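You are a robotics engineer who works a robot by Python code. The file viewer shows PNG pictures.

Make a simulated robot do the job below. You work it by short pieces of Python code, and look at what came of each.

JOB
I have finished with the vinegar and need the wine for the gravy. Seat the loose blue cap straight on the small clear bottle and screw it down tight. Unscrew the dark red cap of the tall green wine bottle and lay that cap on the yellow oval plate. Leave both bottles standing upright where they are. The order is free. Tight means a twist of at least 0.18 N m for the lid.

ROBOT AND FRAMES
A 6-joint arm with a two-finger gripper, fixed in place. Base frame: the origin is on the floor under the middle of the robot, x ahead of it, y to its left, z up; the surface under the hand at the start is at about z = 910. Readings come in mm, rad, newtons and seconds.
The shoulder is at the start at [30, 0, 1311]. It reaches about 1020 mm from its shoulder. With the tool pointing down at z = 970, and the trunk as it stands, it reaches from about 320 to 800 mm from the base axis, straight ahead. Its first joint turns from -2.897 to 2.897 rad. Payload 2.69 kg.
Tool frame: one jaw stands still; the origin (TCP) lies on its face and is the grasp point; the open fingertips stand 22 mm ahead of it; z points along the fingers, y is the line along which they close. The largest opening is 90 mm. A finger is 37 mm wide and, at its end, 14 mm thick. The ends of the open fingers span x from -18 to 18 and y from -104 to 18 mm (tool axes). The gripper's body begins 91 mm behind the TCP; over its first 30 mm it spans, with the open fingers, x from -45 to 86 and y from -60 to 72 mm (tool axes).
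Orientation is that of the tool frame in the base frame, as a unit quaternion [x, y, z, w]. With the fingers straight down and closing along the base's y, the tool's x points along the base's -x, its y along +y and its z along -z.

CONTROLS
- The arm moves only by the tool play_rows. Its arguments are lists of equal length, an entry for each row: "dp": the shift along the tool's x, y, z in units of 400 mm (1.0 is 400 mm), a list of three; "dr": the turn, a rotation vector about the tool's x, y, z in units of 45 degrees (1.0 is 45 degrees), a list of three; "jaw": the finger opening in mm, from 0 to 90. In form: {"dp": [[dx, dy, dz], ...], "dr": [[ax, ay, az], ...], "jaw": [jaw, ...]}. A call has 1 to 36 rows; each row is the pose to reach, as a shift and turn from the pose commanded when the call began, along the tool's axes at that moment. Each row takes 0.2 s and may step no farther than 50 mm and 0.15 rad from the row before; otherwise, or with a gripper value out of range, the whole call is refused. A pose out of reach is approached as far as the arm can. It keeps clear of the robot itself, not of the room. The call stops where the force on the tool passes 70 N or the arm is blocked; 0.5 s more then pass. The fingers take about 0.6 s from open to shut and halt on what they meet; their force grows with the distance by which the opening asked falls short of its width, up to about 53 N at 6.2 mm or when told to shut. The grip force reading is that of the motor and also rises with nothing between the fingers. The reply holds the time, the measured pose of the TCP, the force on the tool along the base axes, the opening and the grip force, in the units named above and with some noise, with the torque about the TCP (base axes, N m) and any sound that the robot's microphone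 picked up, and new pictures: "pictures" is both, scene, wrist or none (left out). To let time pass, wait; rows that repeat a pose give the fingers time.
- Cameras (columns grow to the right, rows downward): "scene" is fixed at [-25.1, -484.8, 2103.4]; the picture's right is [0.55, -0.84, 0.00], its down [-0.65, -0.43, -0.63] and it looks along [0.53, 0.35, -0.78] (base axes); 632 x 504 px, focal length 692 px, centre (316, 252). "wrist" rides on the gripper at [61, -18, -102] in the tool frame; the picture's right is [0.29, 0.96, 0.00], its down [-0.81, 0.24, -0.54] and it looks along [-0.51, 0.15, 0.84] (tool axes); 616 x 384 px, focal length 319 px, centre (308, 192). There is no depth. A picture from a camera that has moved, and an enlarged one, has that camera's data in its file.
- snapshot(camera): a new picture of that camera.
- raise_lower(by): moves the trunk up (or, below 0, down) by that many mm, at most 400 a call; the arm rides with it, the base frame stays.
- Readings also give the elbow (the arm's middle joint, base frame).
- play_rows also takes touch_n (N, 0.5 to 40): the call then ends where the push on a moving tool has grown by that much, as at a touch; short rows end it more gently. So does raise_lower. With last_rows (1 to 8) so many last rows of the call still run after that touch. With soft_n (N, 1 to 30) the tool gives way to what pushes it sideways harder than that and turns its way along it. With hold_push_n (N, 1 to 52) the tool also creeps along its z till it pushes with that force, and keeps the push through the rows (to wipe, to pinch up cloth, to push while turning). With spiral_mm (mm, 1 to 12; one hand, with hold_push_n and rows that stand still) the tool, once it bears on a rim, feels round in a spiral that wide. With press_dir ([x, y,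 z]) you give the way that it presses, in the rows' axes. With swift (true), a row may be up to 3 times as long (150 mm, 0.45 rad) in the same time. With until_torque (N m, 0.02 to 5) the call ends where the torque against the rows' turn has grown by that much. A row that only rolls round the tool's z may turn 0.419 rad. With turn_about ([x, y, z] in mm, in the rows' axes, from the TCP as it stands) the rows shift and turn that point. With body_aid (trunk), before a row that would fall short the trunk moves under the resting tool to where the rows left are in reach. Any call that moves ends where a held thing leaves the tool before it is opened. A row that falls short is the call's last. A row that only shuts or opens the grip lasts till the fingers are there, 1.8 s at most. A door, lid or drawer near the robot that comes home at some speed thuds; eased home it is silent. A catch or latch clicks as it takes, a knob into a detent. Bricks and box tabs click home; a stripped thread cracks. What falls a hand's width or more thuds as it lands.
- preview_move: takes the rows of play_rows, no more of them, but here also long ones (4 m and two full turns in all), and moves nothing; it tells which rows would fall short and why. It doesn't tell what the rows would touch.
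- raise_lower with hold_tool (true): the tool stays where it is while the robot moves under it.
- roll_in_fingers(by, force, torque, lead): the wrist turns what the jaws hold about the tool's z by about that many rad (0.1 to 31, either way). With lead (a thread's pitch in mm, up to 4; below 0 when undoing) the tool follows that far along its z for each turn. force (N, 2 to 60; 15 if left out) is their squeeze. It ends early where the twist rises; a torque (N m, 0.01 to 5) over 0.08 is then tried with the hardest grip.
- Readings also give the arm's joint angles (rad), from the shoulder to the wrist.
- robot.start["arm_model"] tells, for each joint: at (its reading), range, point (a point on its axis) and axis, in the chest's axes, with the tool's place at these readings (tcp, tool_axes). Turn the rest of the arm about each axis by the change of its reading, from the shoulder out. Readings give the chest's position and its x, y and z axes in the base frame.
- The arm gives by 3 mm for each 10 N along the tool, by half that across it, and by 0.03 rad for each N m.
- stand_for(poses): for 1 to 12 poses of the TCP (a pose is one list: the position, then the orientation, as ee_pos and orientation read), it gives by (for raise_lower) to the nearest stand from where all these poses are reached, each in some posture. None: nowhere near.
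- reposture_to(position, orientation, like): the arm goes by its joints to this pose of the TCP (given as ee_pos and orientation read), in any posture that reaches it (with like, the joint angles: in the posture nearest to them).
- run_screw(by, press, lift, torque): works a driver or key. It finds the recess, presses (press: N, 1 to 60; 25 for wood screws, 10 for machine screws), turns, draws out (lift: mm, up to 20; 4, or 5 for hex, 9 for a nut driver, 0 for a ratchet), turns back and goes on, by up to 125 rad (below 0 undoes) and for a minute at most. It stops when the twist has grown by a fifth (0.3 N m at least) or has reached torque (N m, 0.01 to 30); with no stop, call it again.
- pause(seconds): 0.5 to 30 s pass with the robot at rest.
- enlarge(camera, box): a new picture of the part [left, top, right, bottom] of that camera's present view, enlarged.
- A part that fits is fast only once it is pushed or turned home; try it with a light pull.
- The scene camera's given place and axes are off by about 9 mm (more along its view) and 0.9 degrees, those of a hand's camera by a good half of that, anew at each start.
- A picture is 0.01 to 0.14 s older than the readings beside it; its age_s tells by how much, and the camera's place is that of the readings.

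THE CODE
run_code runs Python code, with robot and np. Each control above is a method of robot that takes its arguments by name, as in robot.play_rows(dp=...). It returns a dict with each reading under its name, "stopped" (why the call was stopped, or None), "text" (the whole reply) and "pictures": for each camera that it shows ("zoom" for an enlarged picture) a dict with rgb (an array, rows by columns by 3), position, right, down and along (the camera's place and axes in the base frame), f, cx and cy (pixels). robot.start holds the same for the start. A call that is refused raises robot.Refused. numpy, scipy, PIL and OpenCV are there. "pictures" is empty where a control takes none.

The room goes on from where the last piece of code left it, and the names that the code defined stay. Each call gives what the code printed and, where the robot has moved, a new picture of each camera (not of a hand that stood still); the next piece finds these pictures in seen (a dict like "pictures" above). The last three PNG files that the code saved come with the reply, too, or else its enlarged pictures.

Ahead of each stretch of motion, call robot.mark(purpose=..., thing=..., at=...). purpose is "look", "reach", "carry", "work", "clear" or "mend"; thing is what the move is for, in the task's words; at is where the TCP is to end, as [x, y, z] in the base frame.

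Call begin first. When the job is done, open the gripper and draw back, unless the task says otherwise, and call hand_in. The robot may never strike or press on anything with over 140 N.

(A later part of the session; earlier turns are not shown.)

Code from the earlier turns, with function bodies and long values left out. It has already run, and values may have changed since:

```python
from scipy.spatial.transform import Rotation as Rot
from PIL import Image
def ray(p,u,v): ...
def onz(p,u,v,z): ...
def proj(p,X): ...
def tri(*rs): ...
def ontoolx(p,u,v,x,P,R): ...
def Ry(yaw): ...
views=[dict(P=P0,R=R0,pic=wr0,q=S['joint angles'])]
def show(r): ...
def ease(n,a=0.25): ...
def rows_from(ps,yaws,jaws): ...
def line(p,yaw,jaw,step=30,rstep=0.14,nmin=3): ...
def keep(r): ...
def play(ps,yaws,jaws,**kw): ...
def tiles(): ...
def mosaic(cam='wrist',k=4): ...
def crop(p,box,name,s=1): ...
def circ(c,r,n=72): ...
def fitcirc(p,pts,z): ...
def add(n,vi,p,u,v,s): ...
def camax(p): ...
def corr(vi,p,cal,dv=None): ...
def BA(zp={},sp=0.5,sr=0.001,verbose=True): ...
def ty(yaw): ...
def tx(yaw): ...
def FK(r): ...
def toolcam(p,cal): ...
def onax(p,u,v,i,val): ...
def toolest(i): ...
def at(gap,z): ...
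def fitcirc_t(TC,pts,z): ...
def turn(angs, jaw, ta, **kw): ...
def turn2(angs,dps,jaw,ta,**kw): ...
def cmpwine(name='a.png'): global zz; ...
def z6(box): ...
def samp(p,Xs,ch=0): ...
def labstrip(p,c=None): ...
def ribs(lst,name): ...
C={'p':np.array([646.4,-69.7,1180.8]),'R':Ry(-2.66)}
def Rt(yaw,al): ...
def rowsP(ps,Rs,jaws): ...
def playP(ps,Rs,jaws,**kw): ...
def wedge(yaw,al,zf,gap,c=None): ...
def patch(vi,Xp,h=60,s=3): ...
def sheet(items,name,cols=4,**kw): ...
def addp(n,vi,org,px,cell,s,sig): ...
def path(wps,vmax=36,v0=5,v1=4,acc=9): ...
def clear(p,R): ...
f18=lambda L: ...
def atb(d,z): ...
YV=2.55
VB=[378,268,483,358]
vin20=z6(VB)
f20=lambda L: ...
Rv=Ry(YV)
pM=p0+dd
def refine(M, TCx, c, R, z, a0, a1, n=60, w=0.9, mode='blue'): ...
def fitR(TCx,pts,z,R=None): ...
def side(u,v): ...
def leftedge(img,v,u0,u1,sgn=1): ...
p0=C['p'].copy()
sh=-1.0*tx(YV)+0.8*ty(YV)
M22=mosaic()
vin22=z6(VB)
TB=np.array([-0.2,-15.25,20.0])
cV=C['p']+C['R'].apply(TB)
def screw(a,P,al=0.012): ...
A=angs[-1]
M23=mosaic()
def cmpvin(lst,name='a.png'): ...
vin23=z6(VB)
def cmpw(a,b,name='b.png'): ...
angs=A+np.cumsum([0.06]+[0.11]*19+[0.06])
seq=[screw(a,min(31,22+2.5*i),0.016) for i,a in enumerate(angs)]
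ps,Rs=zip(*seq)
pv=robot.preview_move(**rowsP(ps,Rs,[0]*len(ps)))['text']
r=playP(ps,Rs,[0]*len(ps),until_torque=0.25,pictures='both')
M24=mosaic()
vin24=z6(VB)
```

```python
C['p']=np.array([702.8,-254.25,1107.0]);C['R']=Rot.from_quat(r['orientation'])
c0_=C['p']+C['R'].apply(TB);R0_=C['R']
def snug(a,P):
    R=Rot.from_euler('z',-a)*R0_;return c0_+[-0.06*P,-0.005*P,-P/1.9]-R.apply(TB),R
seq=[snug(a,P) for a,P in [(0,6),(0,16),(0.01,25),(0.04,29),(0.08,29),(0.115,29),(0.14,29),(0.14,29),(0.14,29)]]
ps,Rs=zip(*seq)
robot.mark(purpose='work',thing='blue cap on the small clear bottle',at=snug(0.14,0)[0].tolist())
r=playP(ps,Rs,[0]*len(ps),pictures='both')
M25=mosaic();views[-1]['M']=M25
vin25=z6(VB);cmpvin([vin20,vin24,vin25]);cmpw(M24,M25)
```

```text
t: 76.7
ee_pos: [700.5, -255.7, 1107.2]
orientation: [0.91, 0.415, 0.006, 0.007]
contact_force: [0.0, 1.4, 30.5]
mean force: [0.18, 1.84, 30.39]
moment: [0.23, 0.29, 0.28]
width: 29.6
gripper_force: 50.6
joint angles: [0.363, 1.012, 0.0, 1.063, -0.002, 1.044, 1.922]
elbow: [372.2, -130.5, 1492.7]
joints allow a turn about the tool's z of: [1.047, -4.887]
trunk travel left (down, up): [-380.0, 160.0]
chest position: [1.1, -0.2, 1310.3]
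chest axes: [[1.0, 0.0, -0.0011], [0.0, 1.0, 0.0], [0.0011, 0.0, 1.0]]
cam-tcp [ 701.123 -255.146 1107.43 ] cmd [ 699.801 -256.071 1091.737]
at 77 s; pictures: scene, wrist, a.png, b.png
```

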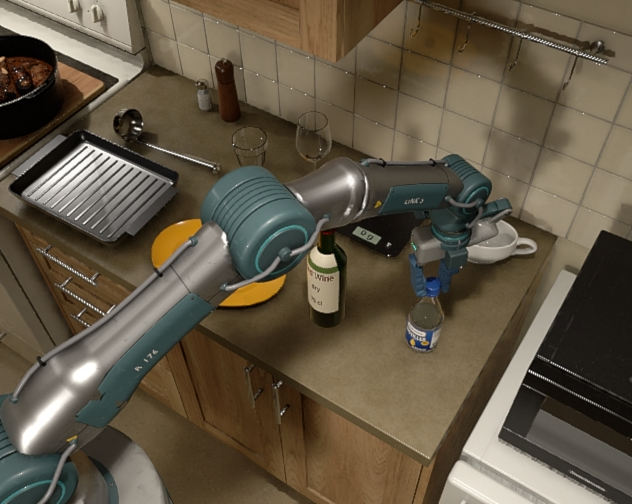

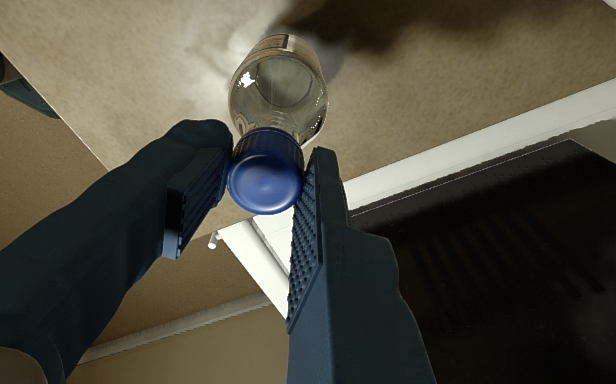

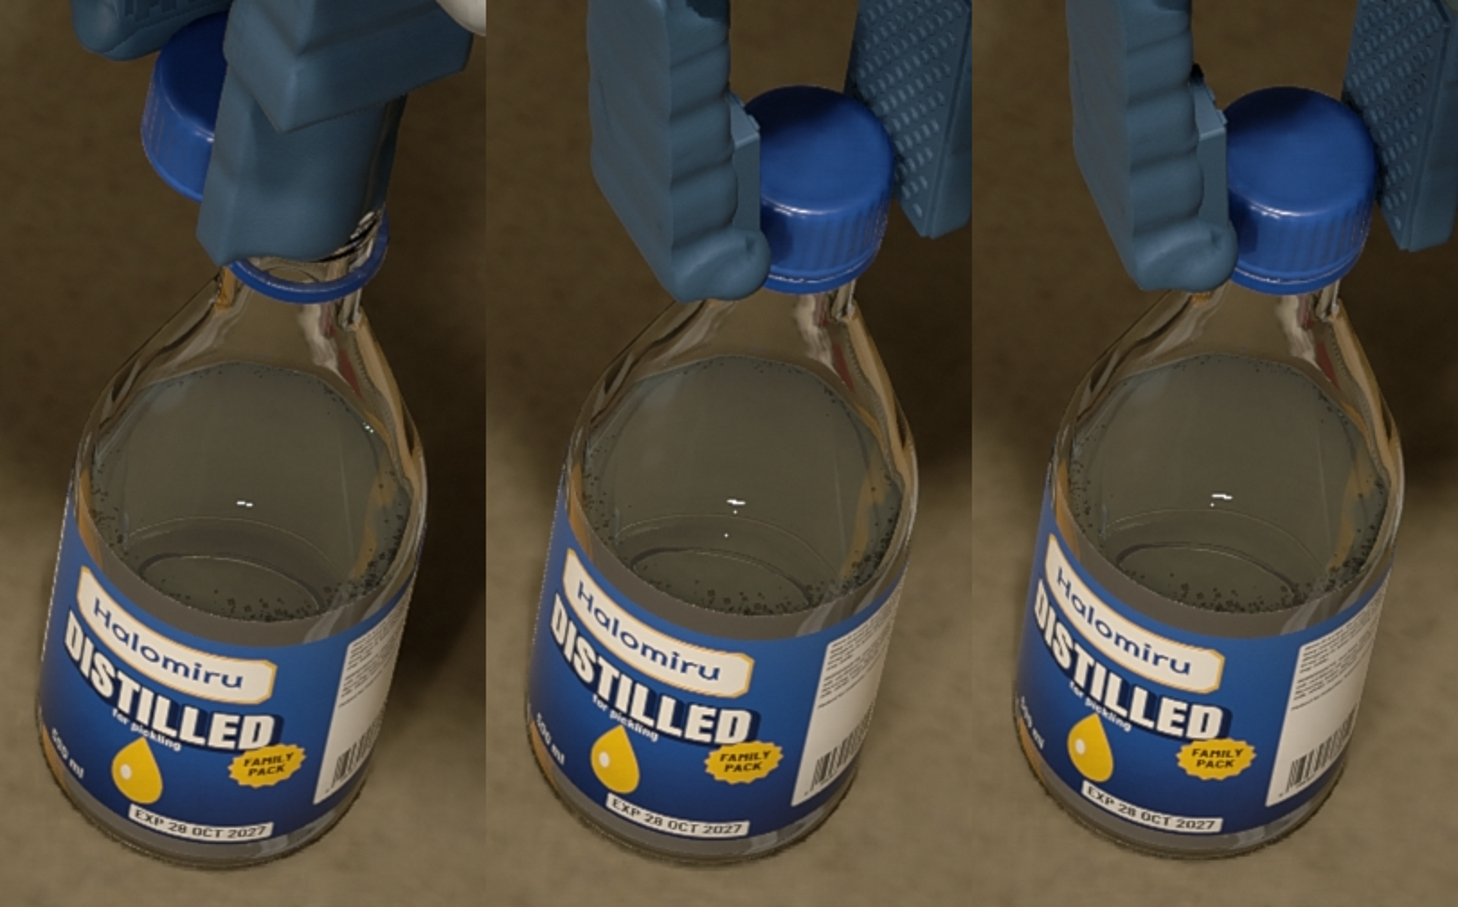

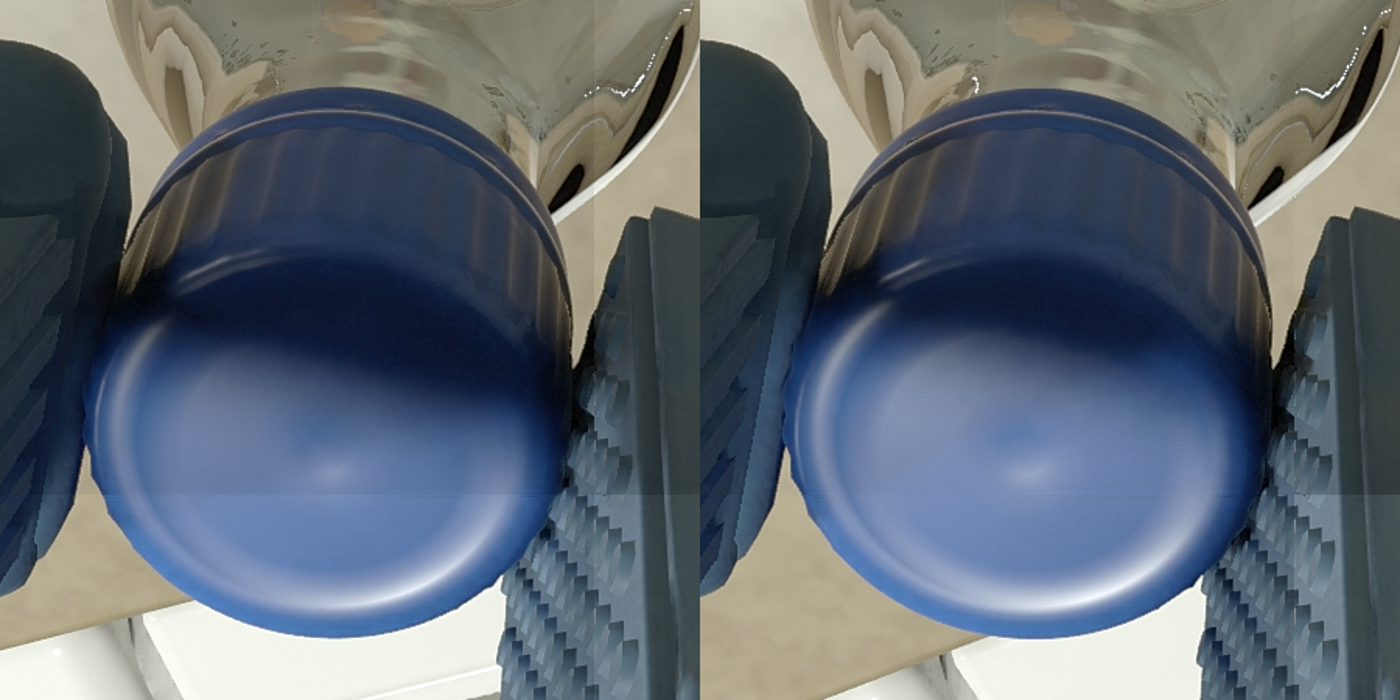

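```python
seq=[(*snug(0.125,20),0),(*snug(0.11,8),0),(*snug(0.105,0),0)]
pU,RU=snug(0.105,0);yo=RU.apply([0,1,0])
seq+=[(pU,RU,50),(pU+1.5*yo,RU,50),(pU+3*yo+[0,0,3],RU,50)]
pa=pU+3*yo+[0,0,3]
pp,ks=path([pa,pa+[0,0,35],[680,-259,1210],[610,-260,1280]],vmax=40)
seq+=[(p,RU,50) for p in pp]
ps,Rs,js=zip(*seq)
pv=robot.preview_move(**rowsP(ps,Rs,js))['text'];print(pv,len(ps),np.min([clear(p,R)[0] for p,R in zip(ps,Rs)]));assert 'every row' in pv
robot.mark(purpose='clear',thing='blue cap on the small clear bottle',at=[610,-260,1280])
r=playP(ps,Rs,js,pictures='both')
vin26=z6(VB);cmpvin([vin20,vin26],'a.png');cmpwine('b.png')
Image.fromarray(z6([145,205,295,325])['rgb']).save('c.png')
```

```text
every row is in reach 16 102.0
t: 80.5
ee_pos: [607.9, -259.2, 1279.0]
orientation: [0.905, 0.425, 0.007, 0.007]
contact_force: [-0.3, -0.1, -0.3]
moment: [-0.01, 0.01, 0.0]
width: 49.8
gripper_force: 0.1
joint angles: [0.422, 0.602, 0.0, 1.353, 0.0, 1.164, 1.843]
elbow: [268.8, -108.2, 1621.4]
joints allow a turn about the tool's z of: [1.047, -4.712]
trunk travel left (down, up): [-380.0, 160.0]
chest position: [3.9, -2.0, 1309.8]
chest axes: [[1.0, 0.0, -0.0033], [0.0, 1.0, 0.0013], [0.0033, -0.0013, 1.0]]
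cam-tcp [ 608.321 -260.211 1278.951] cmd [ 610. -260. 1280.]
at 80 s; pictures: scene, wrist, a.png, b.png, c.png
```

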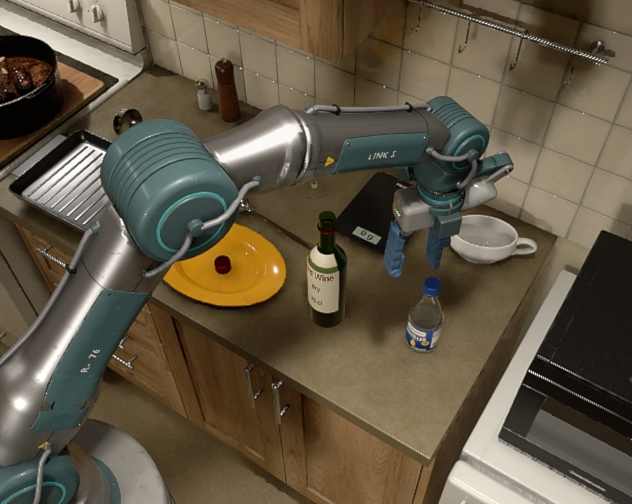

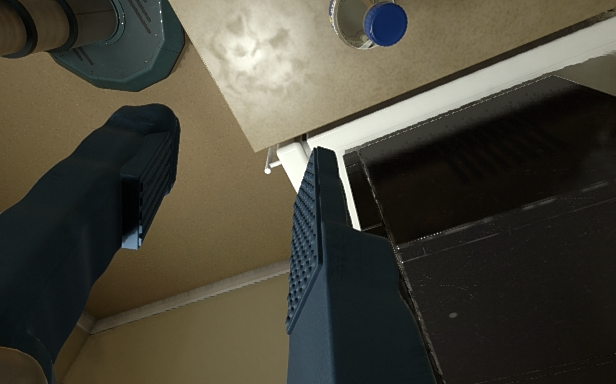

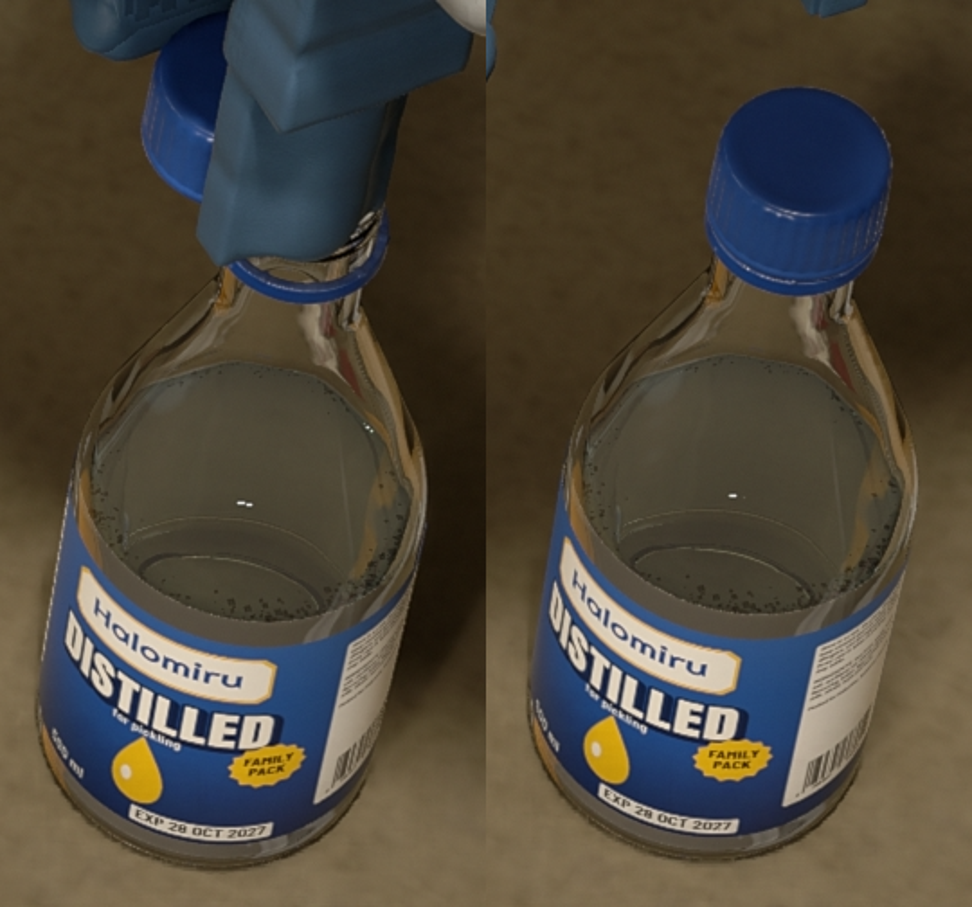

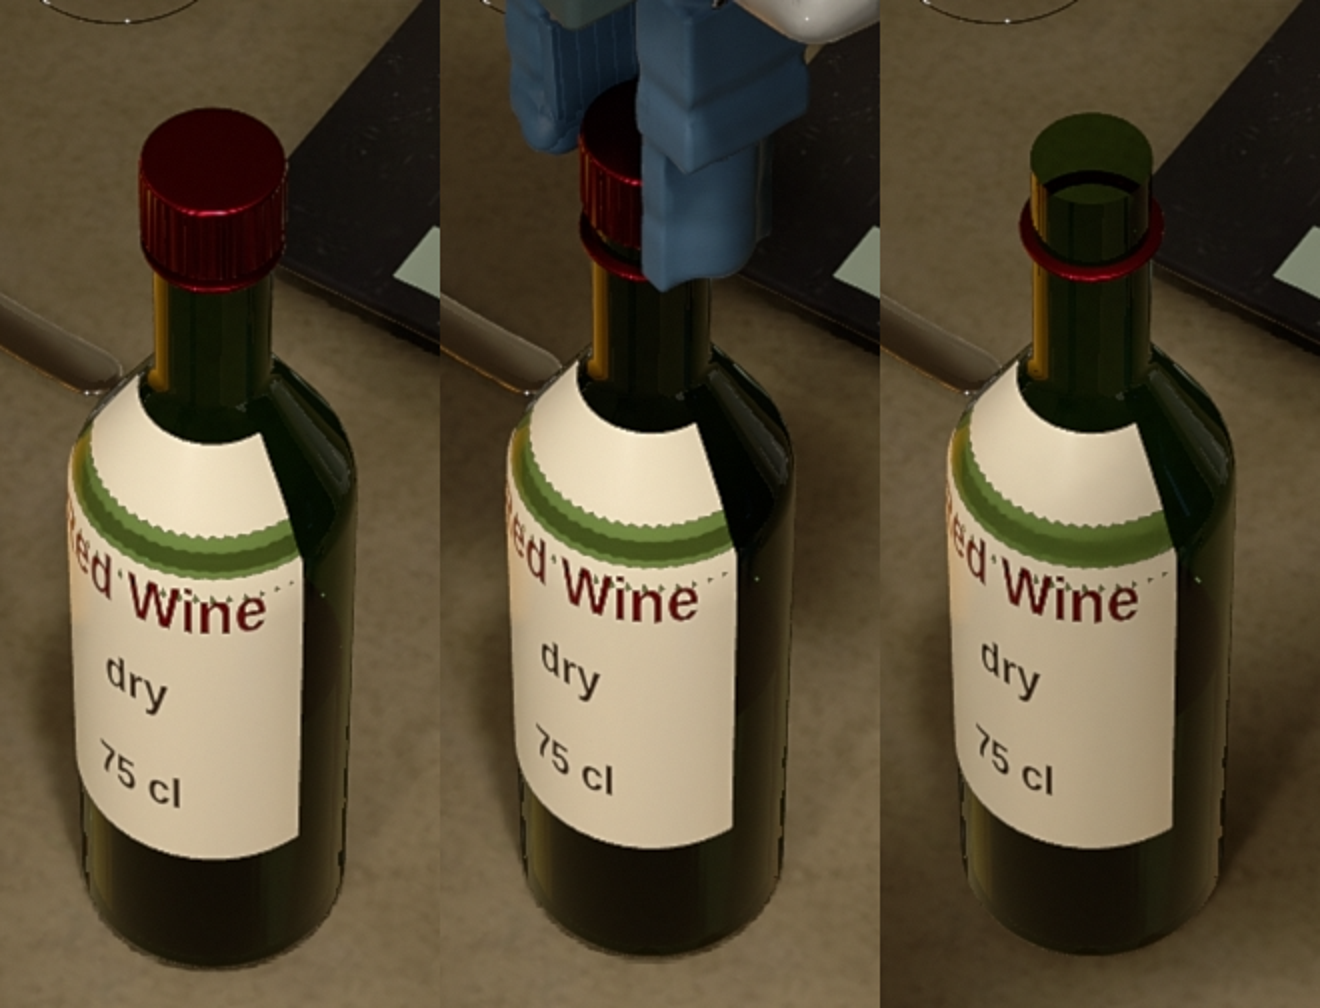

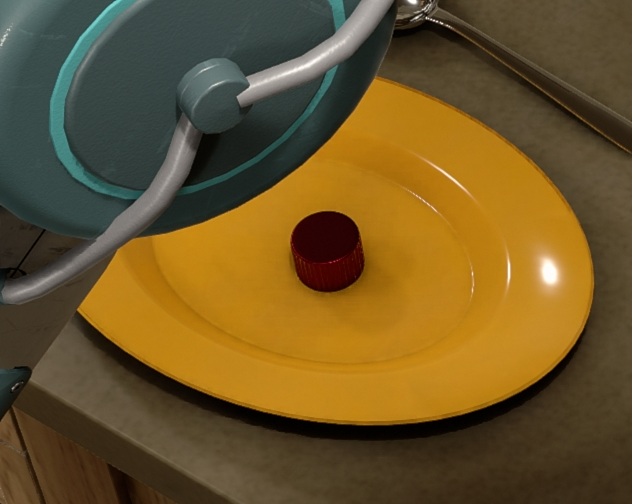

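Request:
hand_in()

```text
Handed in.
```

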